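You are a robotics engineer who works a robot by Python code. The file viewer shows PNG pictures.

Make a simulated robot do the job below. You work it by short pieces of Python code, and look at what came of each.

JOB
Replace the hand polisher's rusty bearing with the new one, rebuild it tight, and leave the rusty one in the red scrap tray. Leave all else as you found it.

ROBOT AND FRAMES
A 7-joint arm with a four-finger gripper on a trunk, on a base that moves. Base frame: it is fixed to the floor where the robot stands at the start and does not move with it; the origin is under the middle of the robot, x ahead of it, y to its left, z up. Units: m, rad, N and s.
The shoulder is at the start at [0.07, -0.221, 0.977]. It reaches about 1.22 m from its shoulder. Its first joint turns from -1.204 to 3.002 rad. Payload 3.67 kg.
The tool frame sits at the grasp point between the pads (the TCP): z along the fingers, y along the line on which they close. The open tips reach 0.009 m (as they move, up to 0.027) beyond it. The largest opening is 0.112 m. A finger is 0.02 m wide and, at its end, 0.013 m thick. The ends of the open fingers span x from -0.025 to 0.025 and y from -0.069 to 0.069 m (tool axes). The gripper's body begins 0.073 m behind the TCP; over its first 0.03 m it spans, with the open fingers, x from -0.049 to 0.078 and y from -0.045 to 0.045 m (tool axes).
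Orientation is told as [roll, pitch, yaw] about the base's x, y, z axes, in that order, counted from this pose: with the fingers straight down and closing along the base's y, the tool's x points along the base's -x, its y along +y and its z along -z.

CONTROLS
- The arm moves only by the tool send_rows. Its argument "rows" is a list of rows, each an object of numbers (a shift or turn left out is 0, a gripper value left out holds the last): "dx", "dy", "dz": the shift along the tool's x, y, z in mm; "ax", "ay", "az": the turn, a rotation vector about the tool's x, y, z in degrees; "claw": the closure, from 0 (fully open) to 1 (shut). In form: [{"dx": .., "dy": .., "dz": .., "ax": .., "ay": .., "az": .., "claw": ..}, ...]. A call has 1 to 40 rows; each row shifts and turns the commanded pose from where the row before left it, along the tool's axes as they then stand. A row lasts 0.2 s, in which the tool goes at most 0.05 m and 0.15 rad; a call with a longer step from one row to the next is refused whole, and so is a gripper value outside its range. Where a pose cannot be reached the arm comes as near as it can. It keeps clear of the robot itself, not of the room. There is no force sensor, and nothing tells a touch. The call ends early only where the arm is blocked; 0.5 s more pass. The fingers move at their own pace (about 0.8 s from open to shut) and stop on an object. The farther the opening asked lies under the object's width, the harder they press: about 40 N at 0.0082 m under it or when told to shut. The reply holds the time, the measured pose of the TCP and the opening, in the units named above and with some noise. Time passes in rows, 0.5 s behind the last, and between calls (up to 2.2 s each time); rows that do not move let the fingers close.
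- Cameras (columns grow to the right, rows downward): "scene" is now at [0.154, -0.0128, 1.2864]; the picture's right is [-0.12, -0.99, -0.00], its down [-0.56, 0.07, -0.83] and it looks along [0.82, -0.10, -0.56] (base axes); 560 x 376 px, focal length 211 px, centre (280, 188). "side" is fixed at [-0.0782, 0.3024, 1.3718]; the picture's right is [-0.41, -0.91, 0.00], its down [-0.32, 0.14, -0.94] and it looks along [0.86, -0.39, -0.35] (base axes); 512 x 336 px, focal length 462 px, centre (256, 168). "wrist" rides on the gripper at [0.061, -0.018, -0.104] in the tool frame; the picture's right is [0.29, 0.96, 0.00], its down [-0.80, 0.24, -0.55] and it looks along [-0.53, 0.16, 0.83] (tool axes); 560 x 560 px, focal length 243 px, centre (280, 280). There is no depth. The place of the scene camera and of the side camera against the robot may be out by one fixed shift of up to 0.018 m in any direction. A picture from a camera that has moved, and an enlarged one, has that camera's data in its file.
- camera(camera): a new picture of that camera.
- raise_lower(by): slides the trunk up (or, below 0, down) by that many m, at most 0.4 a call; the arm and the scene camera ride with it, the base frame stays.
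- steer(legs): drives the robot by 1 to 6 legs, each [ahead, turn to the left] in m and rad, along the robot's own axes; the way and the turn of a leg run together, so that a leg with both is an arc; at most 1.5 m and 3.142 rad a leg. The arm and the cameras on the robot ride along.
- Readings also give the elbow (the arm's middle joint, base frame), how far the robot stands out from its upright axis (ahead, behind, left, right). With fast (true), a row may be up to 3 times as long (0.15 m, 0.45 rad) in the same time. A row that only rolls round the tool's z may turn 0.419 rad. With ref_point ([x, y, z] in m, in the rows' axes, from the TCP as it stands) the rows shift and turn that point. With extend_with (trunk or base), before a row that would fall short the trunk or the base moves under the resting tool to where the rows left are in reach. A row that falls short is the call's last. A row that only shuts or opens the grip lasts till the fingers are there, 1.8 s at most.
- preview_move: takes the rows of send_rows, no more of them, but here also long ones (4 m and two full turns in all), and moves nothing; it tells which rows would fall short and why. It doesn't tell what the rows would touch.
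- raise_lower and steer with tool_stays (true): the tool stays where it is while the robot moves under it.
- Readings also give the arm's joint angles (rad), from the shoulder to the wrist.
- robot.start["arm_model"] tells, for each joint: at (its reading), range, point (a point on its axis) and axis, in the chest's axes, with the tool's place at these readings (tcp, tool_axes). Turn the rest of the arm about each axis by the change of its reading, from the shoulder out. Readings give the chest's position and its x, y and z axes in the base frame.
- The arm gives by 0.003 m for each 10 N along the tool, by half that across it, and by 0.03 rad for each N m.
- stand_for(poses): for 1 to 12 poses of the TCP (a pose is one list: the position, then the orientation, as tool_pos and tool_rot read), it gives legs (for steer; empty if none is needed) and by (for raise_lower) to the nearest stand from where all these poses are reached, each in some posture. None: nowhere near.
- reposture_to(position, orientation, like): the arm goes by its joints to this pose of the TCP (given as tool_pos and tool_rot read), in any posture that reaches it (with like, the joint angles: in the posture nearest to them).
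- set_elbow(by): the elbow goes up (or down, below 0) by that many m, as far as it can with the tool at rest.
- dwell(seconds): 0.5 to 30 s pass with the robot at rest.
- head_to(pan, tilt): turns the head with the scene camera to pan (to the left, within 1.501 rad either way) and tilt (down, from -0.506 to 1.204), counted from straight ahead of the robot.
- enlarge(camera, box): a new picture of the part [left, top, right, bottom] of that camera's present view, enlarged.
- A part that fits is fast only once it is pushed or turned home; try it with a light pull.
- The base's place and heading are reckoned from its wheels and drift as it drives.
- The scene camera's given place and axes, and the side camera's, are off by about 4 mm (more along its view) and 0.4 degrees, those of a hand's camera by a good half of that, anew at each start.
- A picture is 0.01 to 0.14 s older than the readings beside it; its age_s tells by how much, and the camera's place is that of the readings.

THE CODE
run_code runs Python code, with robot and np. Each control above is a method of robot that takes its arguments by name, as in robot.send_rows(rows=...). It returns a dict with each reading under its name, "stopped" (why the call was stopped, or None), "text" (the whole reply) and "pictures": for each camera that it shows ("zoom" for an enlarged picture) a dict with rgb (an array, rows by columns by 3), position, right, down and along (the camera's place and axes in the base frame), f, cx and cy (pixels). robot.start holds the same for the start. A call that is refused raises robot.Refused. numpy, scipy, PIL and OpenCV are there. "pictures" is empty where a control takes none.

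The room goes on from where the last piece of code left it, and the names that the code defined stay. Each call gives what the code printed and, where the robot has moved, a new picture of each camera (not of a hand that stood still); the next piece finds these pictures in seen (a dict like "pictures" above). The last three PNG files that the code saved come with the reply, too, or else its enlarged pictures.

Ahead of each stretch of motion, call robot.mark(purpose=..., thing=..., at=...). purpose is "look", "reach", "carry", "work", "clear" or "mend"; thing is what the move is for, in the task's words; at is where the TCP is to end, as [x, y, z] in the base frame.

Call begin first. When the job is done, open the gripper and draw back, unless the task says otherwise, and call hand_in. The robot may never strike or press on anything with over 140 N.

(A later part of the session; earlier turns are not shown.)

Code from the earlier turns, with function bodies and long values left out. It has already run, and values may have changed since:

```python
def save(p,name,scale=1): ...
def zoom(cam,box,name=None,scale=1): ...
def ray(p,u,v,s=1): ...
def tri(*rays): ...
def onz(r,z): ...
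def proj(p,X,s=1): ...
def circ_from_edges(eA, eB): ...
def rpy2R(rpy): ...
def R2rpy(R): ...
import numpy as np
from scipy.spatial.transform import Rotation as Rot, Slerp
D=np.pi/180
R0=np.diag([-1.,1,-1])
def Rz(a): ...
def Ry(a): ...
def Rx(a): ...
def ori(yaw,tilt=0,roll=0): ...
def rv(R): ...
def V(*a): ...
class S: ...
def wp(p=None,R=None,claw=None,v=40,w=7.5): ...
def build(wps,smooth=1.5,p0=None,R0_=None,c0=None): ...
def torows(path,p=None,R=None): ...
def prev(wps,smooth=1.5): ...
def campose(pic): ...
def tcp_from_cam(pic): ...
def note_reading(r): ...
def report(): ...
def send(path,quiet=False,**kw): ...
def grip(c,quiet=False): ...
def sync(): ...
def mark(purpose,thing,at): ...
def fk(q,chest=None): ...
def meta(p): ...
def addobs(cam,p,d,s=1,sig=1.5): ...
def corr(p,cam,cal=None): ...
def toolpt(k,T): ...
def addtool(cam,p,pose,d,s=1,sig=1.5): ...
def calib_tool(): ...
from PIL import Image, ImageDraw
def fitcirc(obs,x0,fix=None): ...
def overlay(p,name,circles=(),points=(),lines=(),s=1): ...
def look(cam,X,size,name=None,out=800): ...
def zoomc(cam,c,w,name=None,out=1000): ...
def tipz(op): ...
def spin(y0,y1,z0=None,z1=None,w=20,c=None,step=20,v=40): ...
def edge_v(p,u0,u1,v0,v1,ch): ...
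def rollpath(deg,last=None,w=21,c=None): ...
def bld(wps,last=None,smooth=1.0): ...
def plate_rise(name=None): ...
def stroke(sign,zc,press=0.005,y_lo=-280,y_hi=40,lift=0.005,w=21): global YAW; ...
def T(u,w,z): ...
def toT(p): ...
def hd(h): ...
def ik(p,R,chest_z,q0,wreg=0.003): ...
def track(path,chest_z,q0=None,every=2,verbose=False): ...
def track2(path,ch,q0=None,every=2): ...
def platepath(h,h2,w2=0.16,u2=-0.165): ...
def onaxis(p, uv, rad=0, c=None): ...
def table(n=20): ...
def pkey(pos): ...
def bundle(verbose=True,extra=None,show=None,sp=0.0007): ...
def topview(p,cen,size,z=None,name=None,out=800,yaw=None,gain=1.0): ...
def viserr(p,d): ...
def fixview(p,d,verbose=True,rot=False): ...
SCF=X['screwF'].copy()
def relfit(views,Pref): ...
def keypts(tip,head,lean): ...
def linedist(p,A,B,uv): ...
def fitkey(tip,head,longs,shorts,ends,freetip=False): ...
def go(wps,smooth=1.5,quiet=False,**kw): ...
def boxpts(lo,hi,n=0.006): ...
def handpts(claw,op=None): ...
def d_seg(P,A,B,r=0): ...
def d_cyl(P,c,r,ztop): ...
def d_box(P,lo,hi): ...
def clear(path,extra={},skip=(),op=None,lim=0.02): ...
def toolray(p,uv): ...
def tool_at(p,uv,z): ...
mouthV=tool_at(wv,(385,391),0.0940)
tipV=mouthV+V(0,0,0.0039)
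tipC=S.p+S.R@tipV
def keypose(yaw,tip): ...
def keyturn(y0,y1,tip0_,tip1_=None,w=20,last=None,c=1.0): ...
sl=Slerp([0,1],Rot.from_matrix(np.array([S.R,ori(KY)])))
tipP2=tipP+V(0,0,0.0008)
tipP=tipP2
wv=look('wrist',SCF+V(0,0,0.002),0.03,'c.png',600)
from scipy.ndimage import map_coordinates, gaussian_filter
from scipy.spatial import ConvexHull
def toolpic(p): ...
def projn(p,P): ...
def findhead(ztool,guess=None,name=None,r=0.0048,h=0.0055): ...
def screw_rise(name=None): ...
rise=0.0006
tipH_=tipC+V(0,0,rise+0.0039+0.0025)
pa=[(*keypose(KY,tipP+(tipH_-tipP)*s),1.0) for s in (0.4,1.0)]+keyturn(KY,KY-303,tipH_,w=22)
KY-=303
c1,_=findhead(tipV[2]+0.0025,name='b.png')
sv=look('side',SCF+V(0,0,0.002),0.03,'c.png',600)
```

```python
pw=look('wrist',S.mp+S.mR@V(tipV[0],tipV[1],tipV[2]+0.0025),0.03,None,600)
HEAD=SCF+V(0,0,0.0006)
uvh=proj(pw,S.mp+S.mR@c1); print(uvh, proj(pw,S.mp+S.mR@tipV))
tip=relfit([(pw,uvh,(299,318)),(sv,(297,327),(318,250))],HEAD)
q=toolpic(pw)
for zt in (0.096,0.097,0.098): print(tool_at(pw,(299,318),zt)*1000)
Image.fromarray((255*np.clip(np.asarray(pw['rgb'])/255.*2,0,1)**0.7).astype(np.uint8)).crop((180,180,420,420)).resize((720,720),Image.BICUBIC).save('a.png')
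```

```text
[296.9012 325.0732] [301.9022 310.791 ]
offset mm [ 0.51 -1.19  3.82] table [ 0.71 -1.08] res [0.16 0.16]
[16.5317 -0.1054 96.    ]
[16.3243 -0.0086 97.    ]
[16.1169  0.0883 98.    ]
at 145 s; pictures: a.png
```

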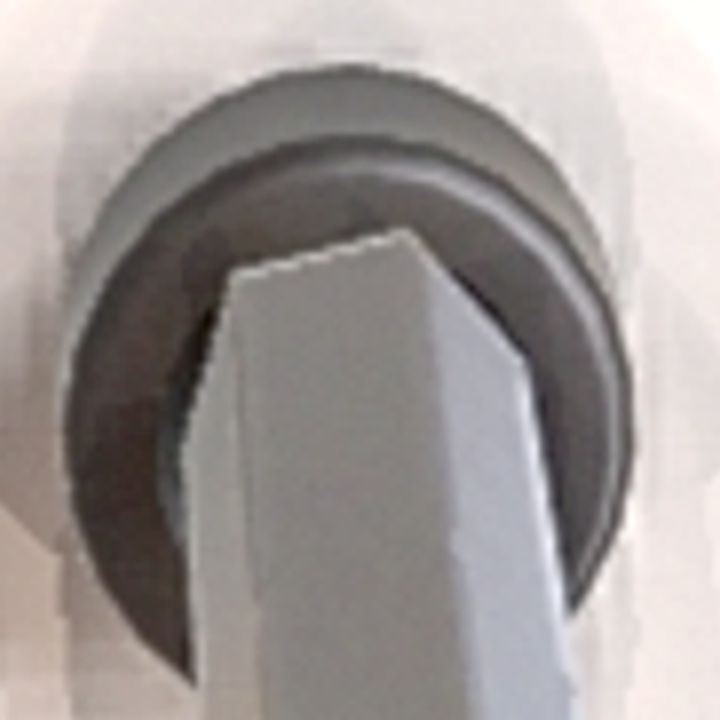

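```python
tipV=V(0.0164,0.0,0.0979)
cur=S.p+S.R@tipV
mouth=cur+V(-0.0005,0.0012,-0.0038); print(mouth)
def keygo(tips,yaw=None):
    yaw=KY if yaw is None else yaw
    return [(*keypose(yaw,t_),1.0) for t_ in tips]
send(keygo([mouth+V(0,0,0.002),mouth+V(0,0,0.001),mouth+V(0,0,0.0003),mouth-V(0,0,0.0012),mouth-V(0,0,0.003),mouth-V(0,0,0.005)]))
c1,_=findhead(0.094,name='b.png')
sv=look('side',SCF+V(0,0,0.025),0.08,'c.png',800)
def zerr():
    L=S.log[-1]; return np.round(np.array([S.mp[2],L[0][2],fk(L[3],L[4])[0][2]-0.001])*1000-S.p[2]*1000,1)
print(zerr())
```

```text
[ 0.6928 -0.111   0.9195]
t 146.1 stopped None | meas [ 0.69   -0.0936  1.0159] rpy [  0.11   0.31 101.27] | meas-cmd mm [0.42 1.33 3.52] deg [-0.32  0.04 -0.23] | open 0.0052 
   q [1.503 0.682 1.662 1.866 1.532 1.639 2.552] elbow [0.4763, -0.521, 1.2097] chest z 1.2344 base [-0.023, 0.0029, -0.001]
head in tool [16.56  0.19 94.  ] score 0.61 k -1
[3.5 2.7 2.3]
at 146 s; pictures: scene, wrist, side, b.png, c.png
```

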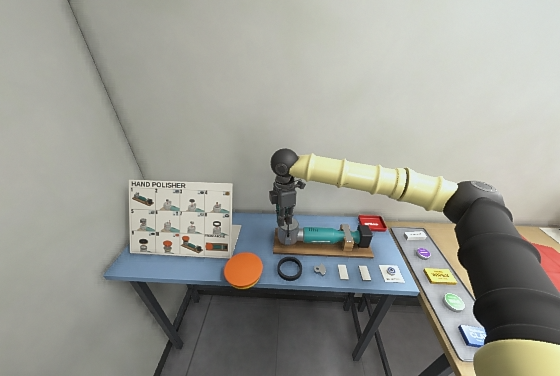

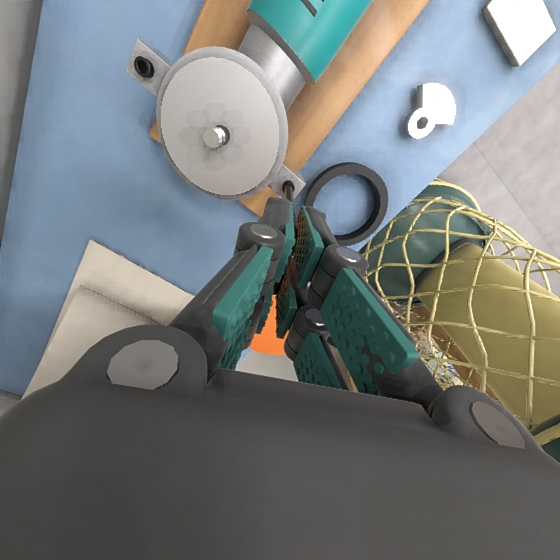

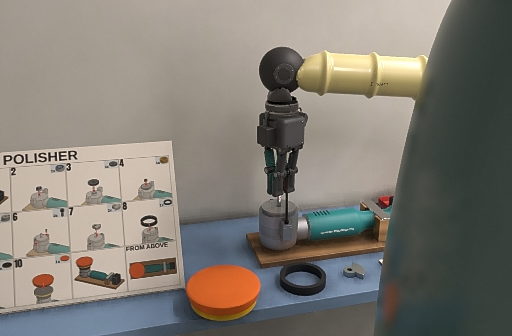

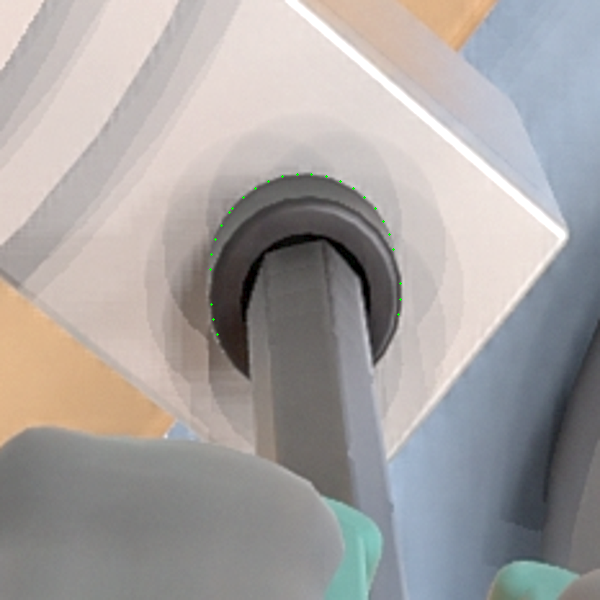

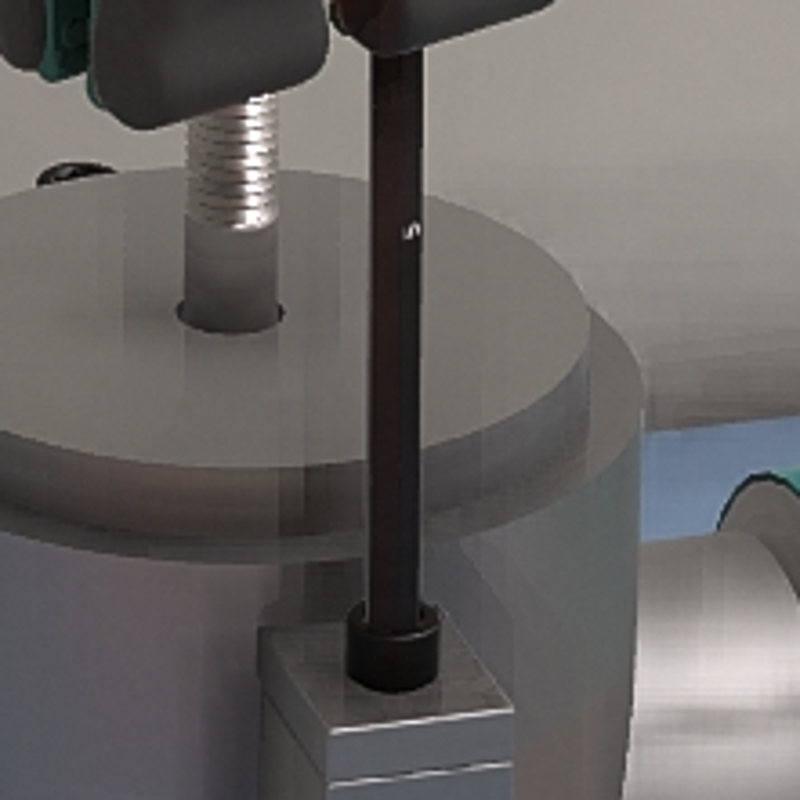

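```python
def markpos(name=None):
    "height of the white 5 on the key, from the side camera"
    ax=S.p+S.R@tipV; g0=ax+V(0,0,0.047)+S.R[:,1]*0.0025
    p=look('side',g0,0.02,name,300); im=np.asarray(p['rgb']).astype(float).mean(2)
    dark=(np.median(im,axis=0)<60); cols=np.where(dark)[0]
    sub=im[:,cols.min()+8:cols.max()-2]; sub=gaussian_filter(sub,3); sub=sub-np.median(sub,axis=0)
    v,u=np.unravel_index(np.argmax(sub),sub.shape); w=np.clip(sub-sub.max()*0.5,0,None); w[np.abs(np.arange(300)-v)>20]=0
    vv=(w.sum(1)*np.arange(300)).sum()/w.sum(); uu=(w.sum(0)*np.arange(w.shape[1])).sum()/w.sum()+cols.min()+8
    return onaxis(p,(uu+.5,vv+.5),0,g0[:2])[0],float(sub.max())
mz=markpos('a.png'); print(mz); MARKH=mz[0]-(SCF[2]+0.0006-0.0039); print(MARKH)
def kstroke(mouth,sign,deg=303,w=20,press=0.0012):
    global KY
    a=mouth-V(0,0,0.0039+press); b=a+V(0,0,sign*deg/360*0.001)
    ok=send(keyturn(KY,KY+sign*deg,a,b,w=w),fast=True,quiet=True); KY+=sign*deg
    print('stroke',ok,'lag %.2f'%(rv(S.mR@S.R.T)[2]/D),'open',S.open,'zerr',zerr())
    return mouth+V(0,0,sign*deg/360*0.001)
def kback(mouth,deg,hover=0.0015):
    global KY
    cur=S.p+S.R@tipV; top=mouth+V(0,0,hover)
    pa=keygo([cur+(top-cur)*s for s in (0.4,1.0)])+keyturn(KY,KY+deg,top,w=22); KY+=deg
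    send(pa,fast=True,quiet=True)
def kaim(headz,name=None):
    "at the hover: where the socket's mouth is, in commanded coordinates"
    mz,s=markpos(); gap=mz-MARKH-headz
    c,sc=findhead(tipV[2]+gap,name=name)
    m=S.p+S.R@(c+V(0.0001,-0.0001,0)); print('gap %.2f'%(gap*1000),'mark %.0f'%s,'lateral',np.round((c-tipV)[:2]*1000,2),'mouth',m)
    return m,sc,gap
def kseat(mouth,press=0.0012):
    send(keygo([mouth+V(0,0,0.0012),mouth+V(0,0,0.0003),mouth-V(0,0,0.0015),mouth-V(0,0,0.0035),mouth-V(0,0,0.0039+press)]),quiet=True)
mouth=kstroke(mouth,1); print('rise',screw_rise())
kback(mouth,-303); r_=screw_rise('c.png'); print('rise',r_)
m2,sc,gap=kaim(SCF[2]+0.0014,'b.png')
```

```text
(0.9645, 118.29049506396079)
0.04763654663000538
stroke True lag 0.10 open 0.0052 zerr [2.7 3.2 1.3]
rise (np.float64(0.5), np.float64(1.3333333333333333))
rise (np.float64(0.5), np.float64(1.3888888888888888))
head in tool [17.51  0.46 97.8 ] score 0.56 k 0
gap -0.10 mark 130 lateral [1.11 0.46] mouth [ 0.6927 -0.1122  0.9219]
at 154 s; pictures: scene, wrist, side, a.png, c.png, b.png
```

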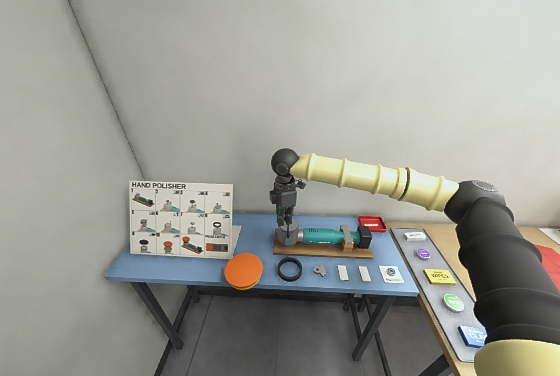

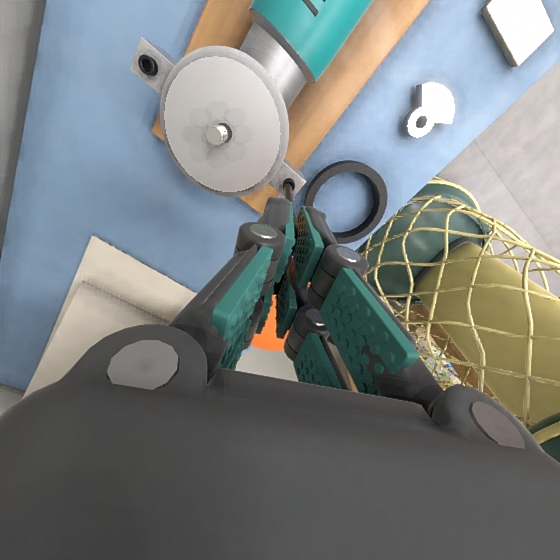

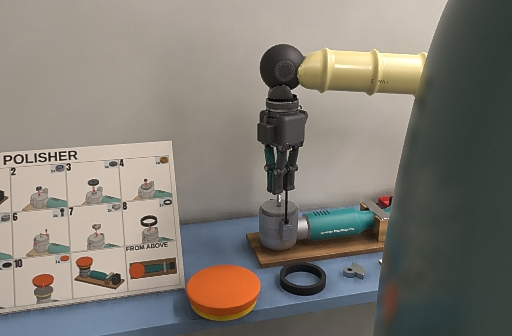

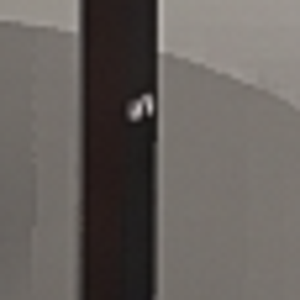

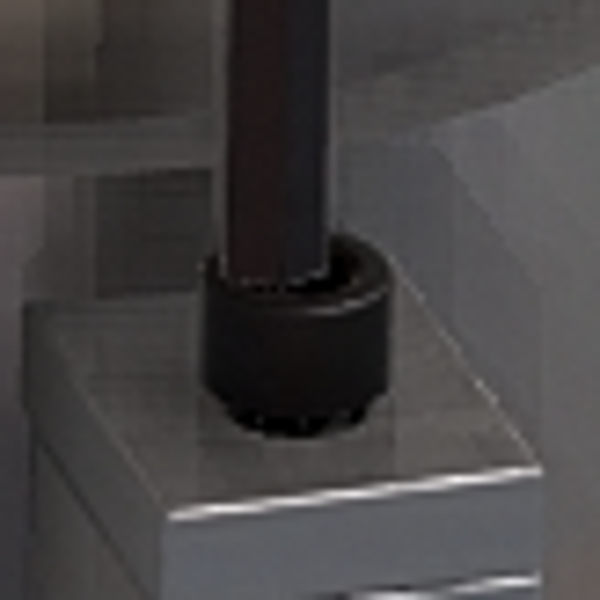

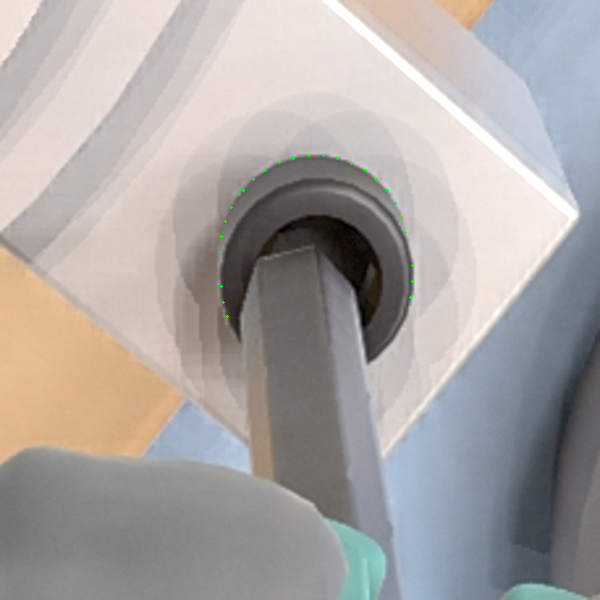

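```python
def kdepth(headz):
    mz,s=markpos(); return headz-(mz-MARKH)
def rise2(prev_,name=None):
    p=look('side',SCF,0.03,name,600); g=np.asarray(p['rgb']).astype(float).mean(2)[:,335:365].mean(1)
    hp=g-gaussian_filter(g,8); c=int(322-prev_*18); lo=c-22; i=np.argmax(hp[lo:c+14])+lo
    return (RIM0-i)/18
RIM0=0; RIM0=1.39*18-rise2(1.39)*18; print(RIM0)
rise=1.39
def cycle_front(m2,last=False):
    global mouth,rise
    kseat(m2); dep=kdepth(SCF[2]+rise/1000); print('depth %.2f'%(dep*1000))
    if dep<0.0025: return None
    mouth=kstroke(m2,1); r2=rise2(rise+0.5,'c.png'); d=r2-rise; rise=r2; print('rise',rise)
    return d
d=cycle_front(m2)
if d and d>0.65:
    kback(mouth,-303,0.003); m2,sc,gap=kaim(SCF[2]+rise/1000,'b.png')
    if sc>0.4:
        d=cycle_front(m2)
```

```text
328.02
depth 4.19
stroke True lag 0.20 open 0.0052 zerr [2.2 2.  0.5]
rise 2.167777777777777
head in tool [ 15.81   0.79 103.43] score 0.55 k -1
gap 5.53 mark 121 lateral [-0.59  0.79] mouth [ 0.692  -0.1119  0.9202]
depth 3.77
stroke True lag 0.13 open 0.0052 zerr [3.9 3.2 4.5]
rise 2.5566666666666658
at 168 s; pictures: scene, wrist, side, b.png, c.png
```

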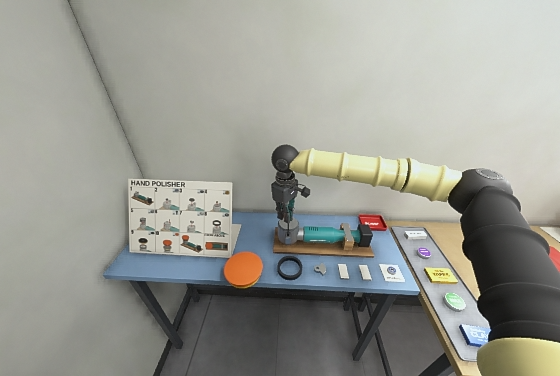

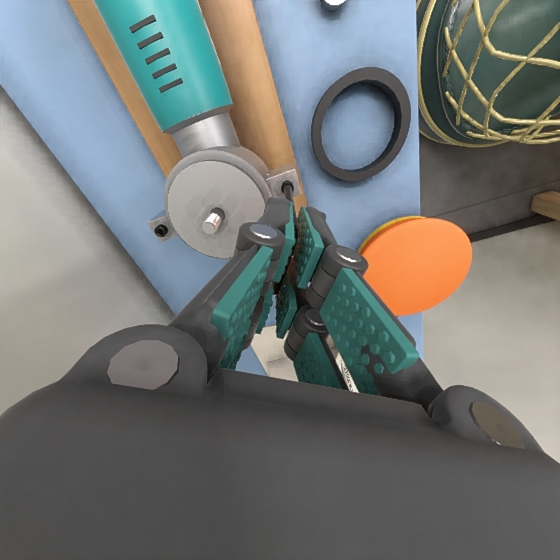

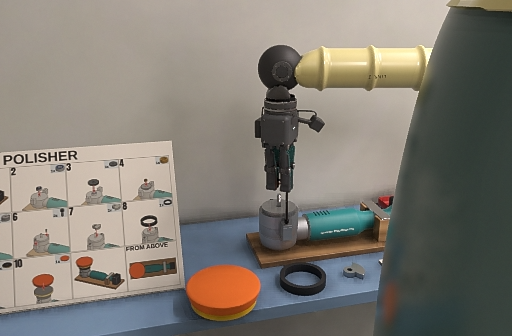

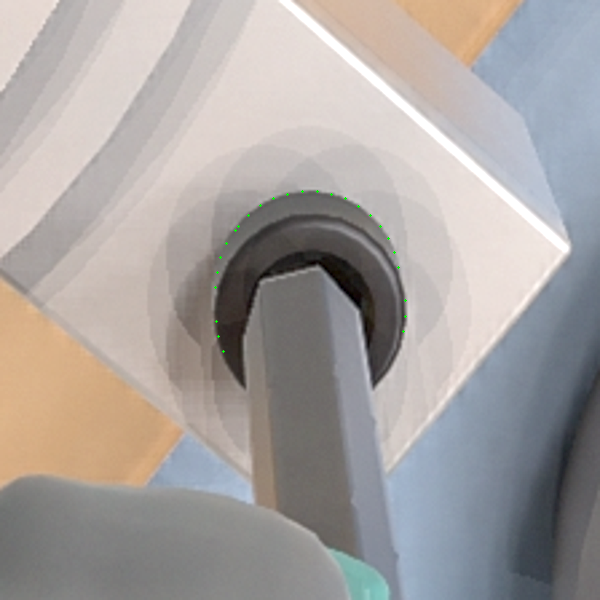

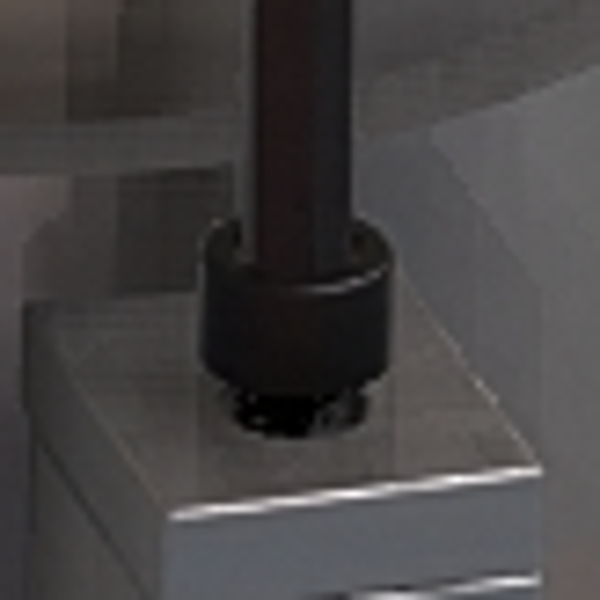

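```python
RISE_F=rise
SCB=T(0.0573,0.0,SCF[2])
def kmove(pts_,y1,n=None):
    "tip along a smooth way through pts_, yaw turning evenly after the first point is reached"
    global KY
    cur=S.p+S.R@tipV
    pa=keygo([cur+(pts_[0]-cur)*s for s in (0.3,0.7,1.0)])
    P_=np.array(pts_); L=np.concatenate([[0],np.cumsum(np.linalg.norm(np.diff(P_,axis=0),axis=1))])
    n=n or max(int(np.ceil(abs(y1-KY)/19)),int(L[-1]/0.014))+1
    s=np.linspace(0,1,n+1)[1:]; s=0.5*s+0.5*(3*s**2-2*s**3)
    for a in s:
        ts=np.clip(a*L[-1]+np.linspace(-1,1,9)*0.012*min(1,4*min(a,1-a)),0,L[-1])
        tp_=np.array([np.interp(ts,L,P_[:,j]).mean() for j in range(3)])
        pa.append((*keypose(KY+(y1-KY)*a,tp_),1.0))
    KY=y1
    return send(pa,fast=True)
mark('carry','hex key to the rear screw',keypose(-250.3,SCB)[0])
kmove([SCF+V(0,0,0.012),T(-0.045,0,0.972),T(0.045,0,0.972),SCB+V(0,0,0.018),SCB+V(0,0,0.0035)],-250.3)
m2,sc,gap=kaim(SCB[2],'a.png')
sv=look('side',SCB+V(0,0,0.002),0.03,'b.png',600); sB0=sv
s_f=look('side',SCF,0.03,'c.png',600)
```

```text
t 172.2 stopped None | meas [ 0.799  -0.1114  1.0256] rpy [  0.11   0.49 109.83] | meas-cmd mm [-0.1   3.86  4.02] deg [-0.5  -0.06  0.13] | open 0.0052 
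   q [1.677 0.597 1.445 1.569 1.655 1.51  2.189] elbow [0.4941, -0.4829, 1.2753] chest z 1.2319 base [-0.023, 0.0029, -0.001]
head in tool [ 18.35   0.98 104.4 ] score 0.66 k 0
gap 6.50 mark 142 lateral [1.95 0.98] mouth [ 0.8045 -0.1329  0.9172]
at 172 s; pictures: scene, wrist, side, a.png, b.png, c.png
```

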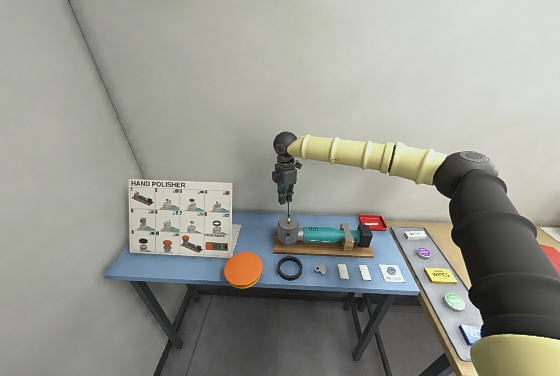

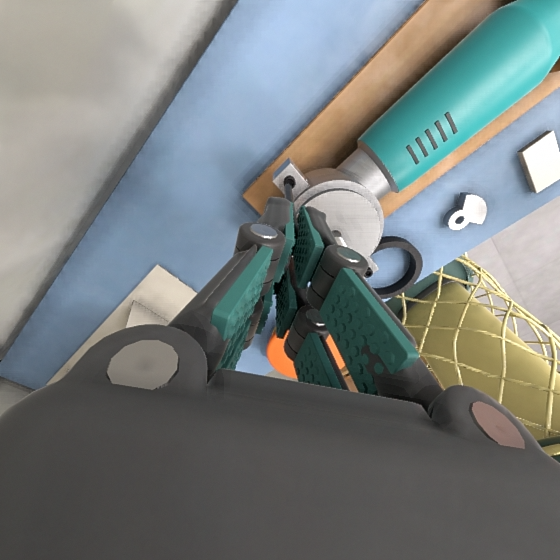

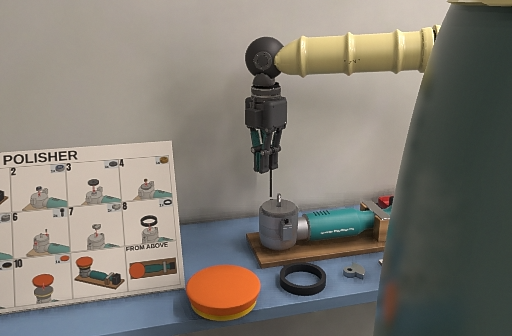

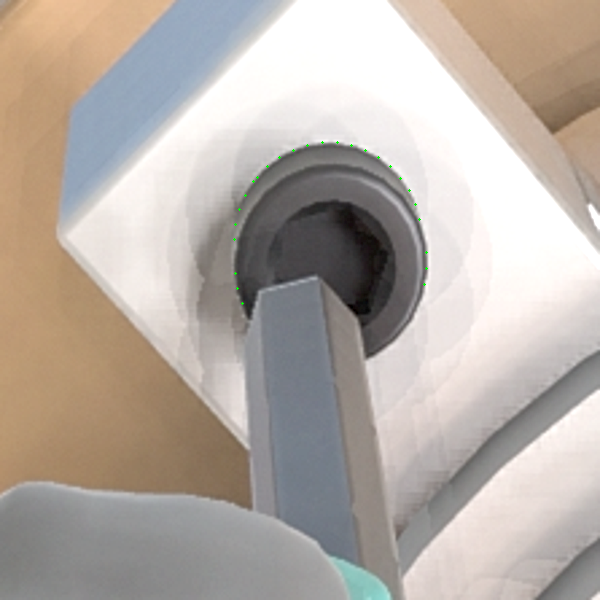

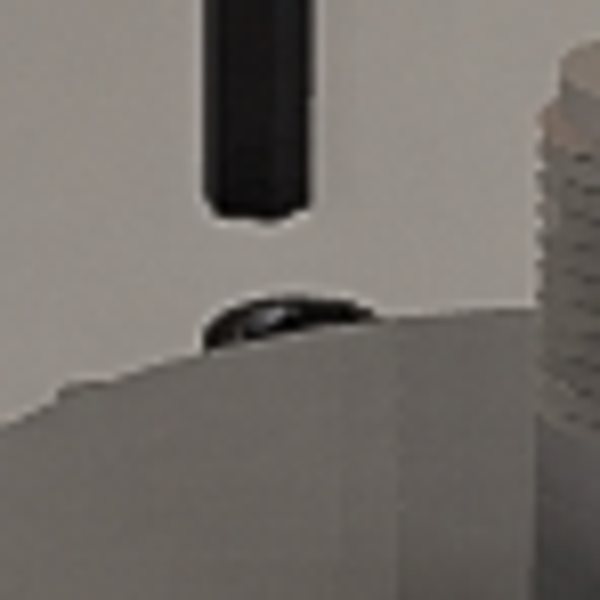

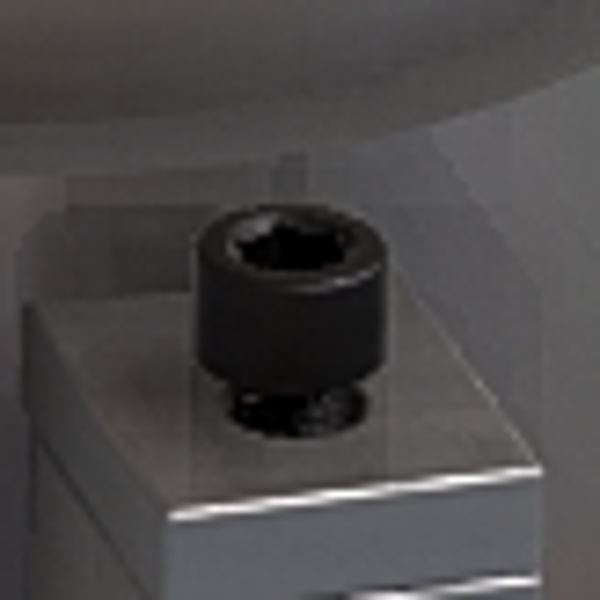

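```python
S.mp,S.mR=tcp_from_cam(robot.camera(camera='wrist')['pictures']['wrist']); print((S.mp-S.p)*1000)
m2,sc,gap=kaim(SCB[2])
mark('work','undo the rear screw with the hex key',keypose(KY,m2)[0])
cur=S.p+S.R@tipV; top=m2+V(0,0,0.002)
send(keygo([cur+(top-cur)*s for s in (0.5,1.0)]))
m2,sc,gap=kaim(SCB[2],'a.png')
```

```text
[-0.103   3.8597  4.0225]
head in tool [ 18.35   0.98 104.4 ] score 0.66 k 0
gap 6.50 mark 142 lateral [1.95 0.98] mouth [ 0.8045 -0.1329  0.9172]
t 172.8 stopped None | meas [ 0.8001 -0.1151  1.0207] rpy [ -0.05   0.39 109.9 ] | meas-cmd mm [1.07 2.32 3.59] deg [-0.35 -0.18  0.2 ] | open 0.0052 
   q [1.674 0.602 1.442 1.573 1.651 1.503 2.185] elbow [0.4958, -0.487, 1.2748] chest z 1.2319 base [-0.023, 0.0029, -0.001]
head in tool [16.45 -0.09 99.2 ] score 0.65 k 0
gap 1.30 mark 114 lateral [ 0.05 -0.09] mouth [ 0.8047 -0.133   0.9179]
at 173 s; pictures: scene, wrist, side, a.png
```

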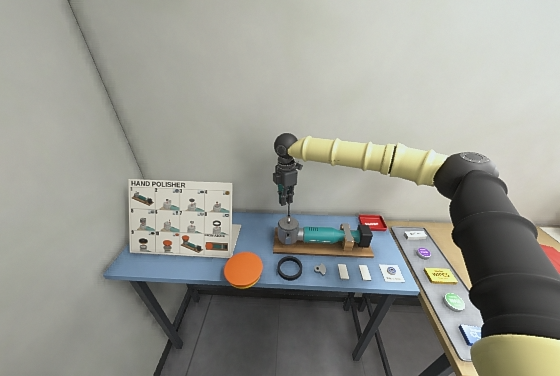

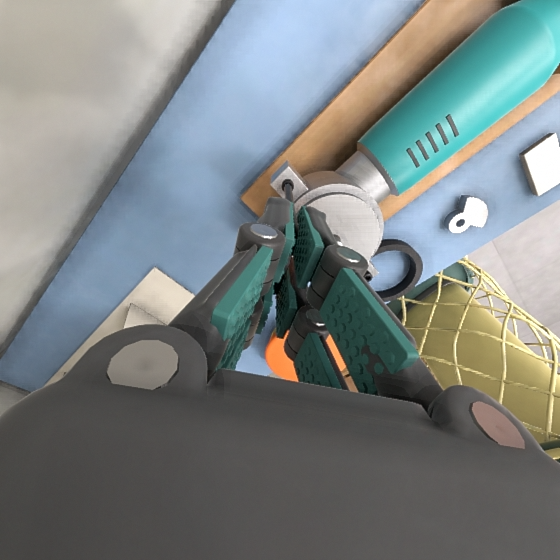

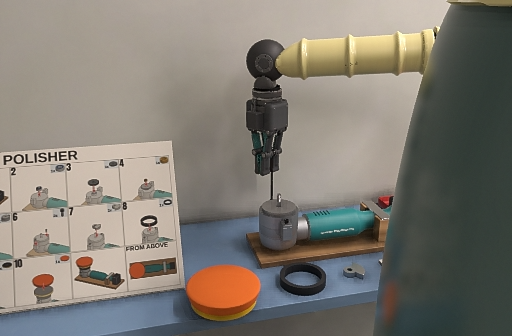

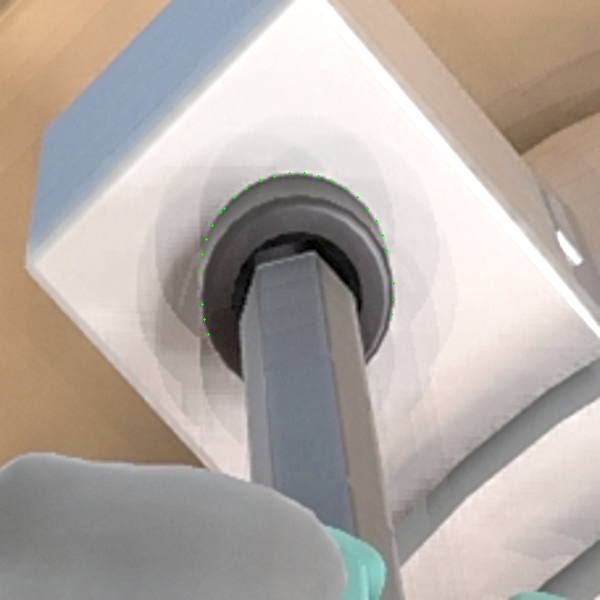

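```python
def rear_top(name=None):
    p=look('side',SCB+V(0,0,0.002),0.03,name,600); g=np.asarray(p['rgb']).astype(float).mean(2)[:,216:232].mean(1)
    i=np.where(g[200:]<75)[0].min()+200; return i-(75-g[i])/(g[i-1]-g[i]+1e-6)
g=np.asarray(sB0['rgb']).astype(float).mean(2)[240:,216:232].mean(1); RT0=np.where(g<75)[0].min()+240; print(RT0)
kseat(m2); dep=kdepth(SCB[2]); print('depth',dep*1000)
if dep>0.003:
    a=m2-V(0,0,0.0051)
    send(keyturn(KY,KY+30,a,w=6)+keyturn(KY+30,44.5,a,a+V(0,0,0.0006)),fast=True); KY=44.5; mouth=m2+V(0,0,0.0006)
    rise=(RT0-rear_top('a.png'))/18.4; print('rise',rise)
    kback(mouth,-303,0.003); m2,sc,gap=kaim(SCB[2]+rise/1000,'b.png')
```

```text
315
depth 4.3999999999999595
t 178.6 stopped None | meas [ 0.8174 -0.1192  1.0151] rpy [ 0.23  0.01 44.7 ] | meas-cmd mm [0.97 2.29 3.87] deg [0.15 0.17 0.2 ] | open 0.0052 
   q [ 1.6    0.592  1.531  1.518  1.6    1.548 -2.997] elbow [0.499, -0.4855, 1.2478] chest z 1.2345 base [-0.023, 0.0029, -0.001]
rise 0.8469791045487549
head in tool [15.71  0.35 99.65] score 0.62 k -1
gap 1.75 mark 122 lateral [-0.69  0.35] mouth [ 0.8044 -0.1324  0.9197]
at 182 s; pictures: scene, wrist, side, a.png, b.png
```

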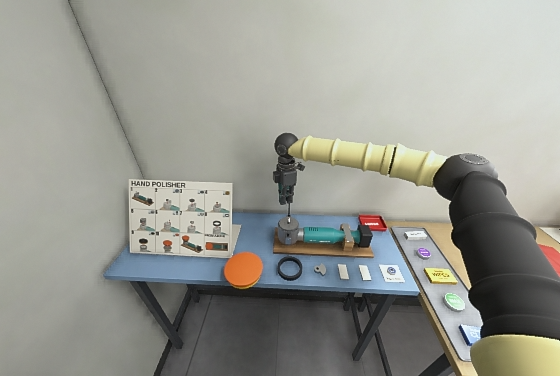

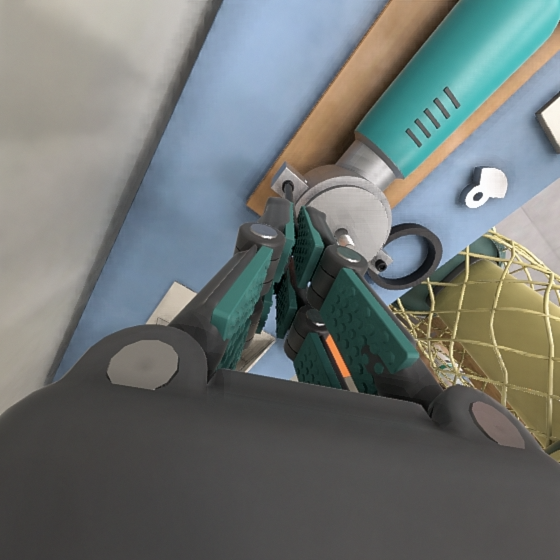

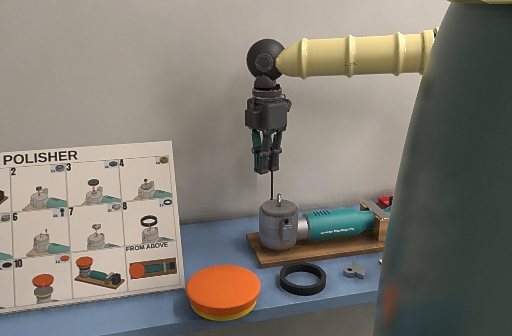

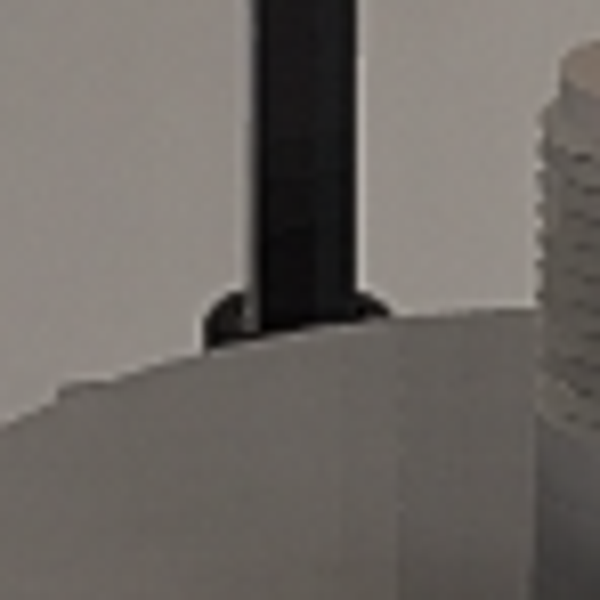

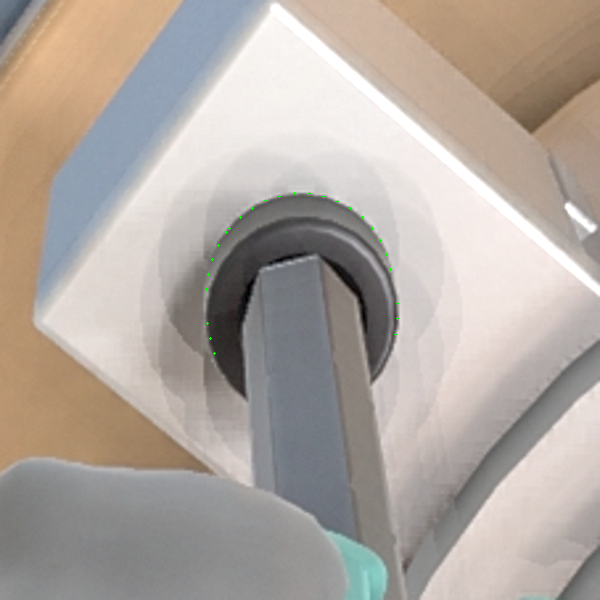

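```python
for i in range(3):
    if sc<0.4: break
    kseat(m2); dep=kdepth(SCB[2]+rise/1000); print('depth %.2f'%(dep*1000))
    if dep<0.0028: break
    mouth=kstroke(m2,1,deg=35-KY); r2=(RT0-rear_top('a.png'))/18.4; d=r2-rise; rise=r2; print('rise',rise)
    if i==2: break
    kback(mouth,-303,0.003); m2,sc,gap=kaim(SCB[2]+rise/1000,'b.png')
```

```text
depth 4.25
stroke True lag 0.26 open 0.0052 zerr [3.4 1.2 4.3]
rise 1.6252453159517786
head in tool [ 16.98  -0.63 101.07] score 0.58 k 0
gap 3.17 mark 119 lateral [ 0.58 -0.63] mouth [ 0.8051 -0.1331  0.9204]
depth 4.23
stroke True lag 0.13 open 0.0052 zerr [3.4 3.3 3.8]
rise 2.4959559650015493
head in tool [ 16.99   1.31 101.4 ] score 0.51 k 0
gap 3.50 mark 110 lateral [0.59 1.31] mouth [ 0.8039 -0.1338  0.9207]
depth 4.20
stroke True lag 0.53 open 0.0052 zerr [3.3 3.2 3.5]
rise 3.139618870921954
at 205 s; pictures: scene, wrist, side, b.png, a.png
```

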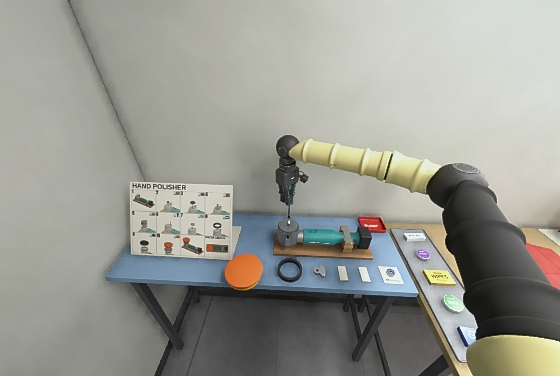

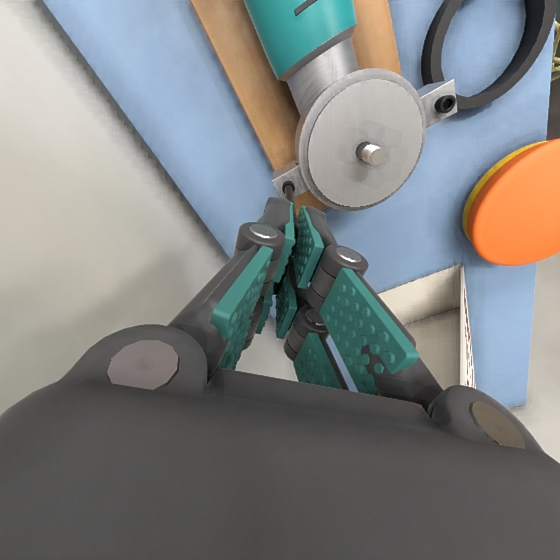

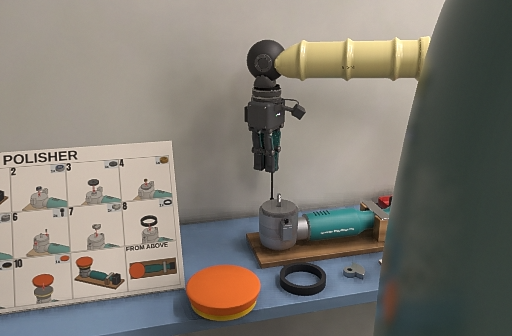

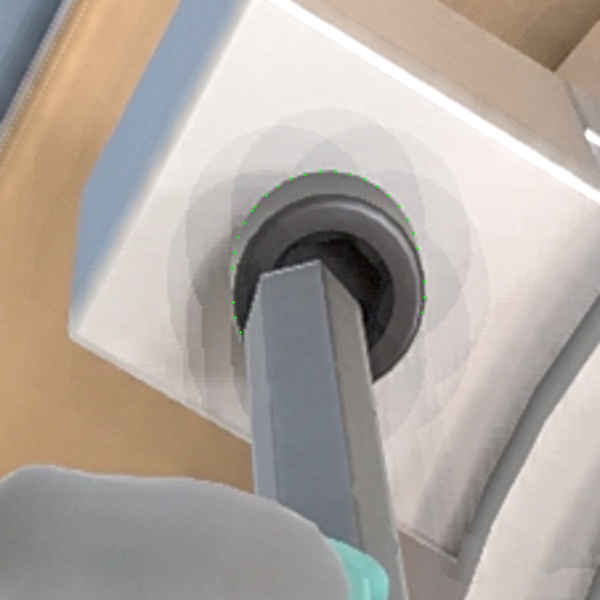

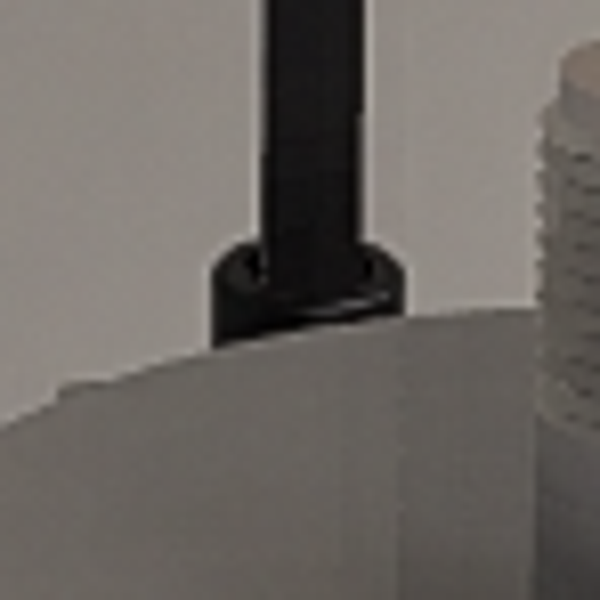

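```python
HF=SCF+V(0,0,0.0028)
z=look('wrist',HF,0.03,None,800); topview(z,HF,0.018,name='a.png',gain=2.5);
def hexphase(p,cen,name=None,size=0.018,out=600):
    "find head centre and hex turn (heading of a corner, mod 60) in the plane of the head's top"
    im=topview(p,cen,size,out=out,gain=2.0).astype(float).mean(2); g=gaussian_filter(im,1.5); k=out/size
    th=np.linspace(0,2*np.pi,72,endpoint=False)
    def ring(c,r): return map_coordinates(g,[c[1]+r*k*np.sin(th),c[0]+r*k*np.cos(th)],order=1)
    best=max((np.sort(np.abs(ring((u,v),0.0034)-ring((u,v),0.0030)))[:60].mean()+np.sort(np.abs(ring((u,v),0.0050)-ring((u,v),0.0046)))[:60].mean(),u,v) for u in range(out//2-90,out//2+91,3) for v in range(out//2-90,out//2+91,3))
    c=best[1:]; print('centre px',c)
    return c
```

```text
at 205 s; pictures: a.png
```

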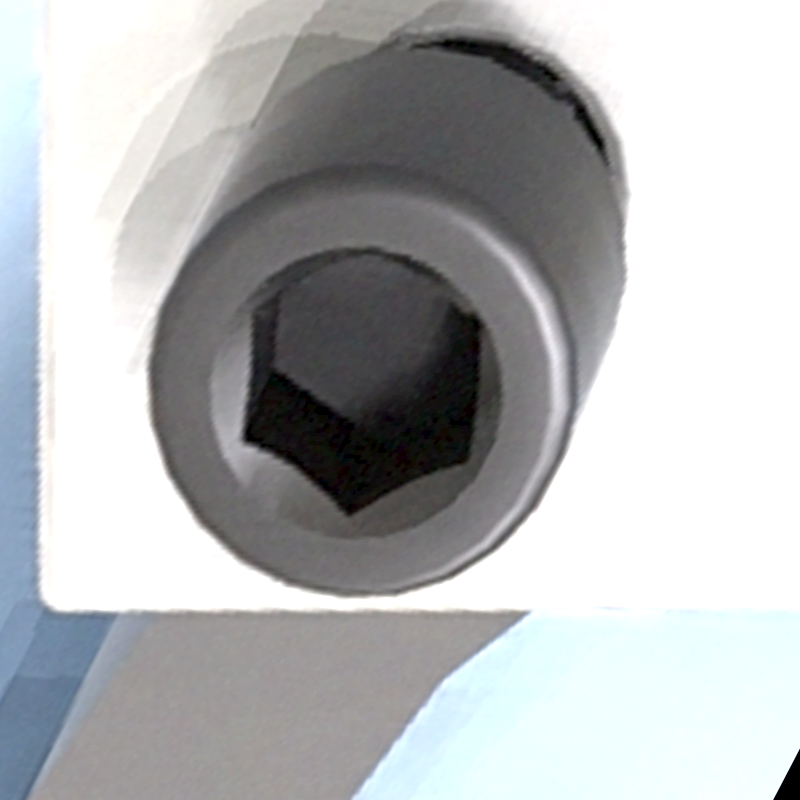

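```python
mark('carry','hex key to the front screw, to change grip',keypose(-255.9,HF)[0])
off=V(0,-0.0012,-0.001)
kmove([SCB+V(0,-0.002,0.013),T(0.045,0,0.972),T(-0.045,0,0.972),HF+V(0,0,0.016)+off,HF+V(0,0,0.004)+off],-255.9)
m2,sc,gap=kaim(HF[2],'a.png')
if sc>0.4:
    kseat(m2,press=0.0005); print('depth',kdepth(HF[2])*1000)
sv=look('side',SCF+V(0,0,0.05),0.13,'b.png',800)
```

```text
t 209.8 stopped None | meas [ 0.6891 -0.0933  1.0266] rpy [  0.19   0.01 104.52] | meas-cmd mm [0.18 2.93 2.76] deg [-0.06  0.18  0.42] | open 0.0052 
   q [1.735 0.677 1.381 1.869 1.669 1.452 2.489] elbow [0.4702, -0.5198, 1.3042] chest z 1.2415 base [-0.023, 0.0029, -0.001]
head in tool [ 16.49   0.13 104.  ] score 0.54 k -1
gap 6.10 mark 104 lateral [0.09 0.13] mouth [ 0.6929 -0.1124  0.9199]
depth 3.6000000000000476
at 211 s; pictures: scene, wrist, side, a.png, b.png
```

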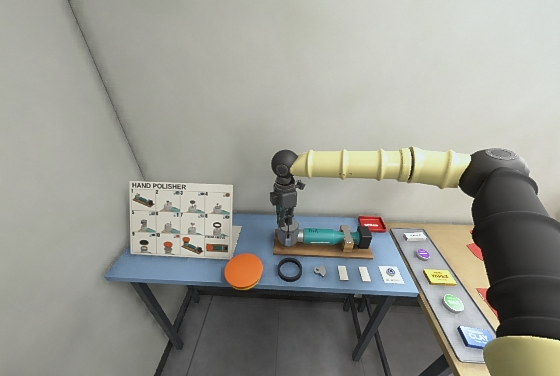

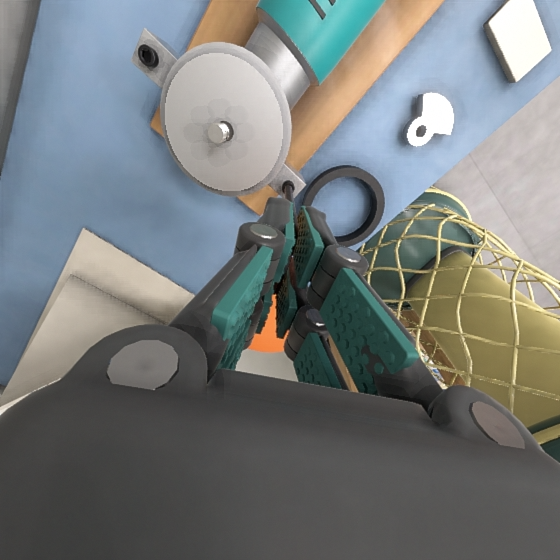

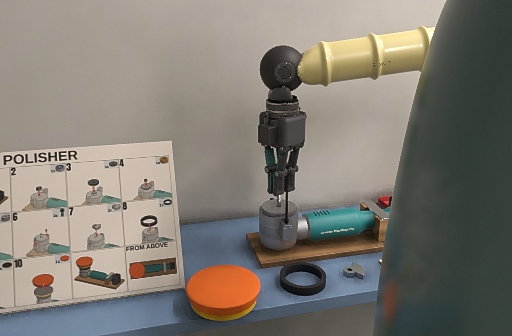

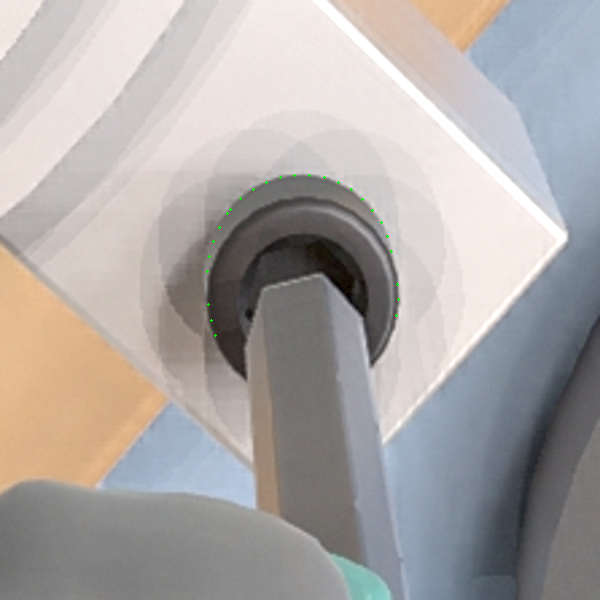

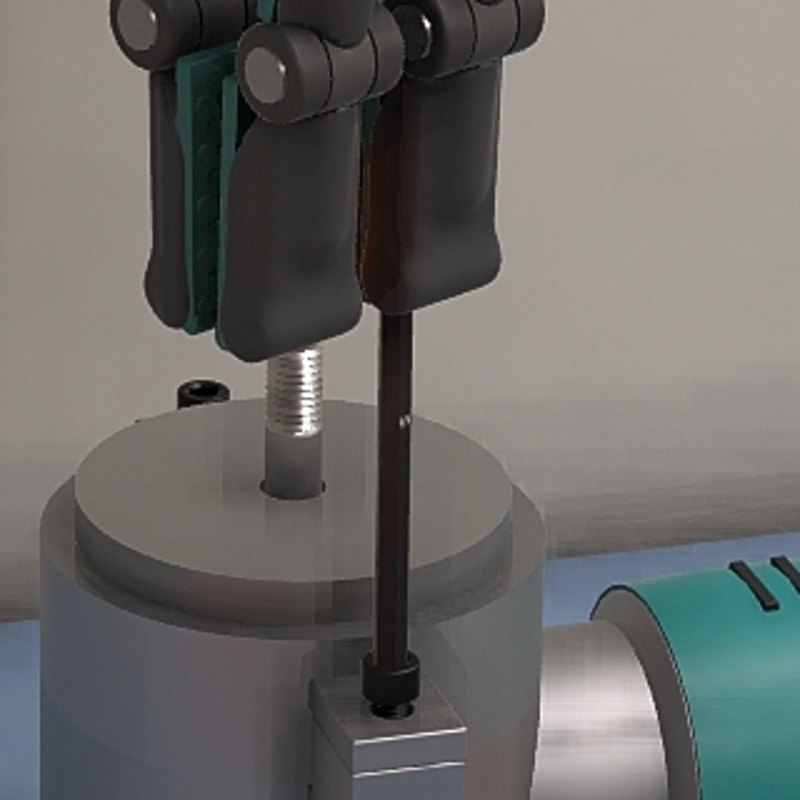

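```python
mark('clear','hex key standing in the front screw',S.p+V(0,0,0.04))
tc=m2-V(0,0,0.0038)
pa=[]
for s in (0.5,1.0):
    R=Rz(KY*D)@Ry(4*s*D)@R0; pa.append((tc-R@tipV,R,1.0))
send(pa,quiet=True); grip(0.78)
sv=look('side',SCF+V(0,0,0.055),0.13,'b.png',800)
cv=look('scene',SCF+V(0,0,0.055),0.13,'a.png',800)
wv=look('wrist',SCF+V(0,0,0.07),0.07,'c.png',800)
```

```text
t 212.7 stopped None | meas [ 0.6876 -0.0863  1.0165] rpy [  0.24   4.15 104.44] | meas-cmd mm [0.32 3.61 3.92] deg [-0.21  0.2   0.32] | open 0.0246 
   q [1.745 0.637 1.346 1.868 1.63  1.477 2.529] elbow [0.4832, -0.5036, 1.3093] chest z 1.2415 base [-0.023, 0.0029, -0.001]
at 213 s; pictures: scene, wrist, side, b.png, a.png, c.png
```

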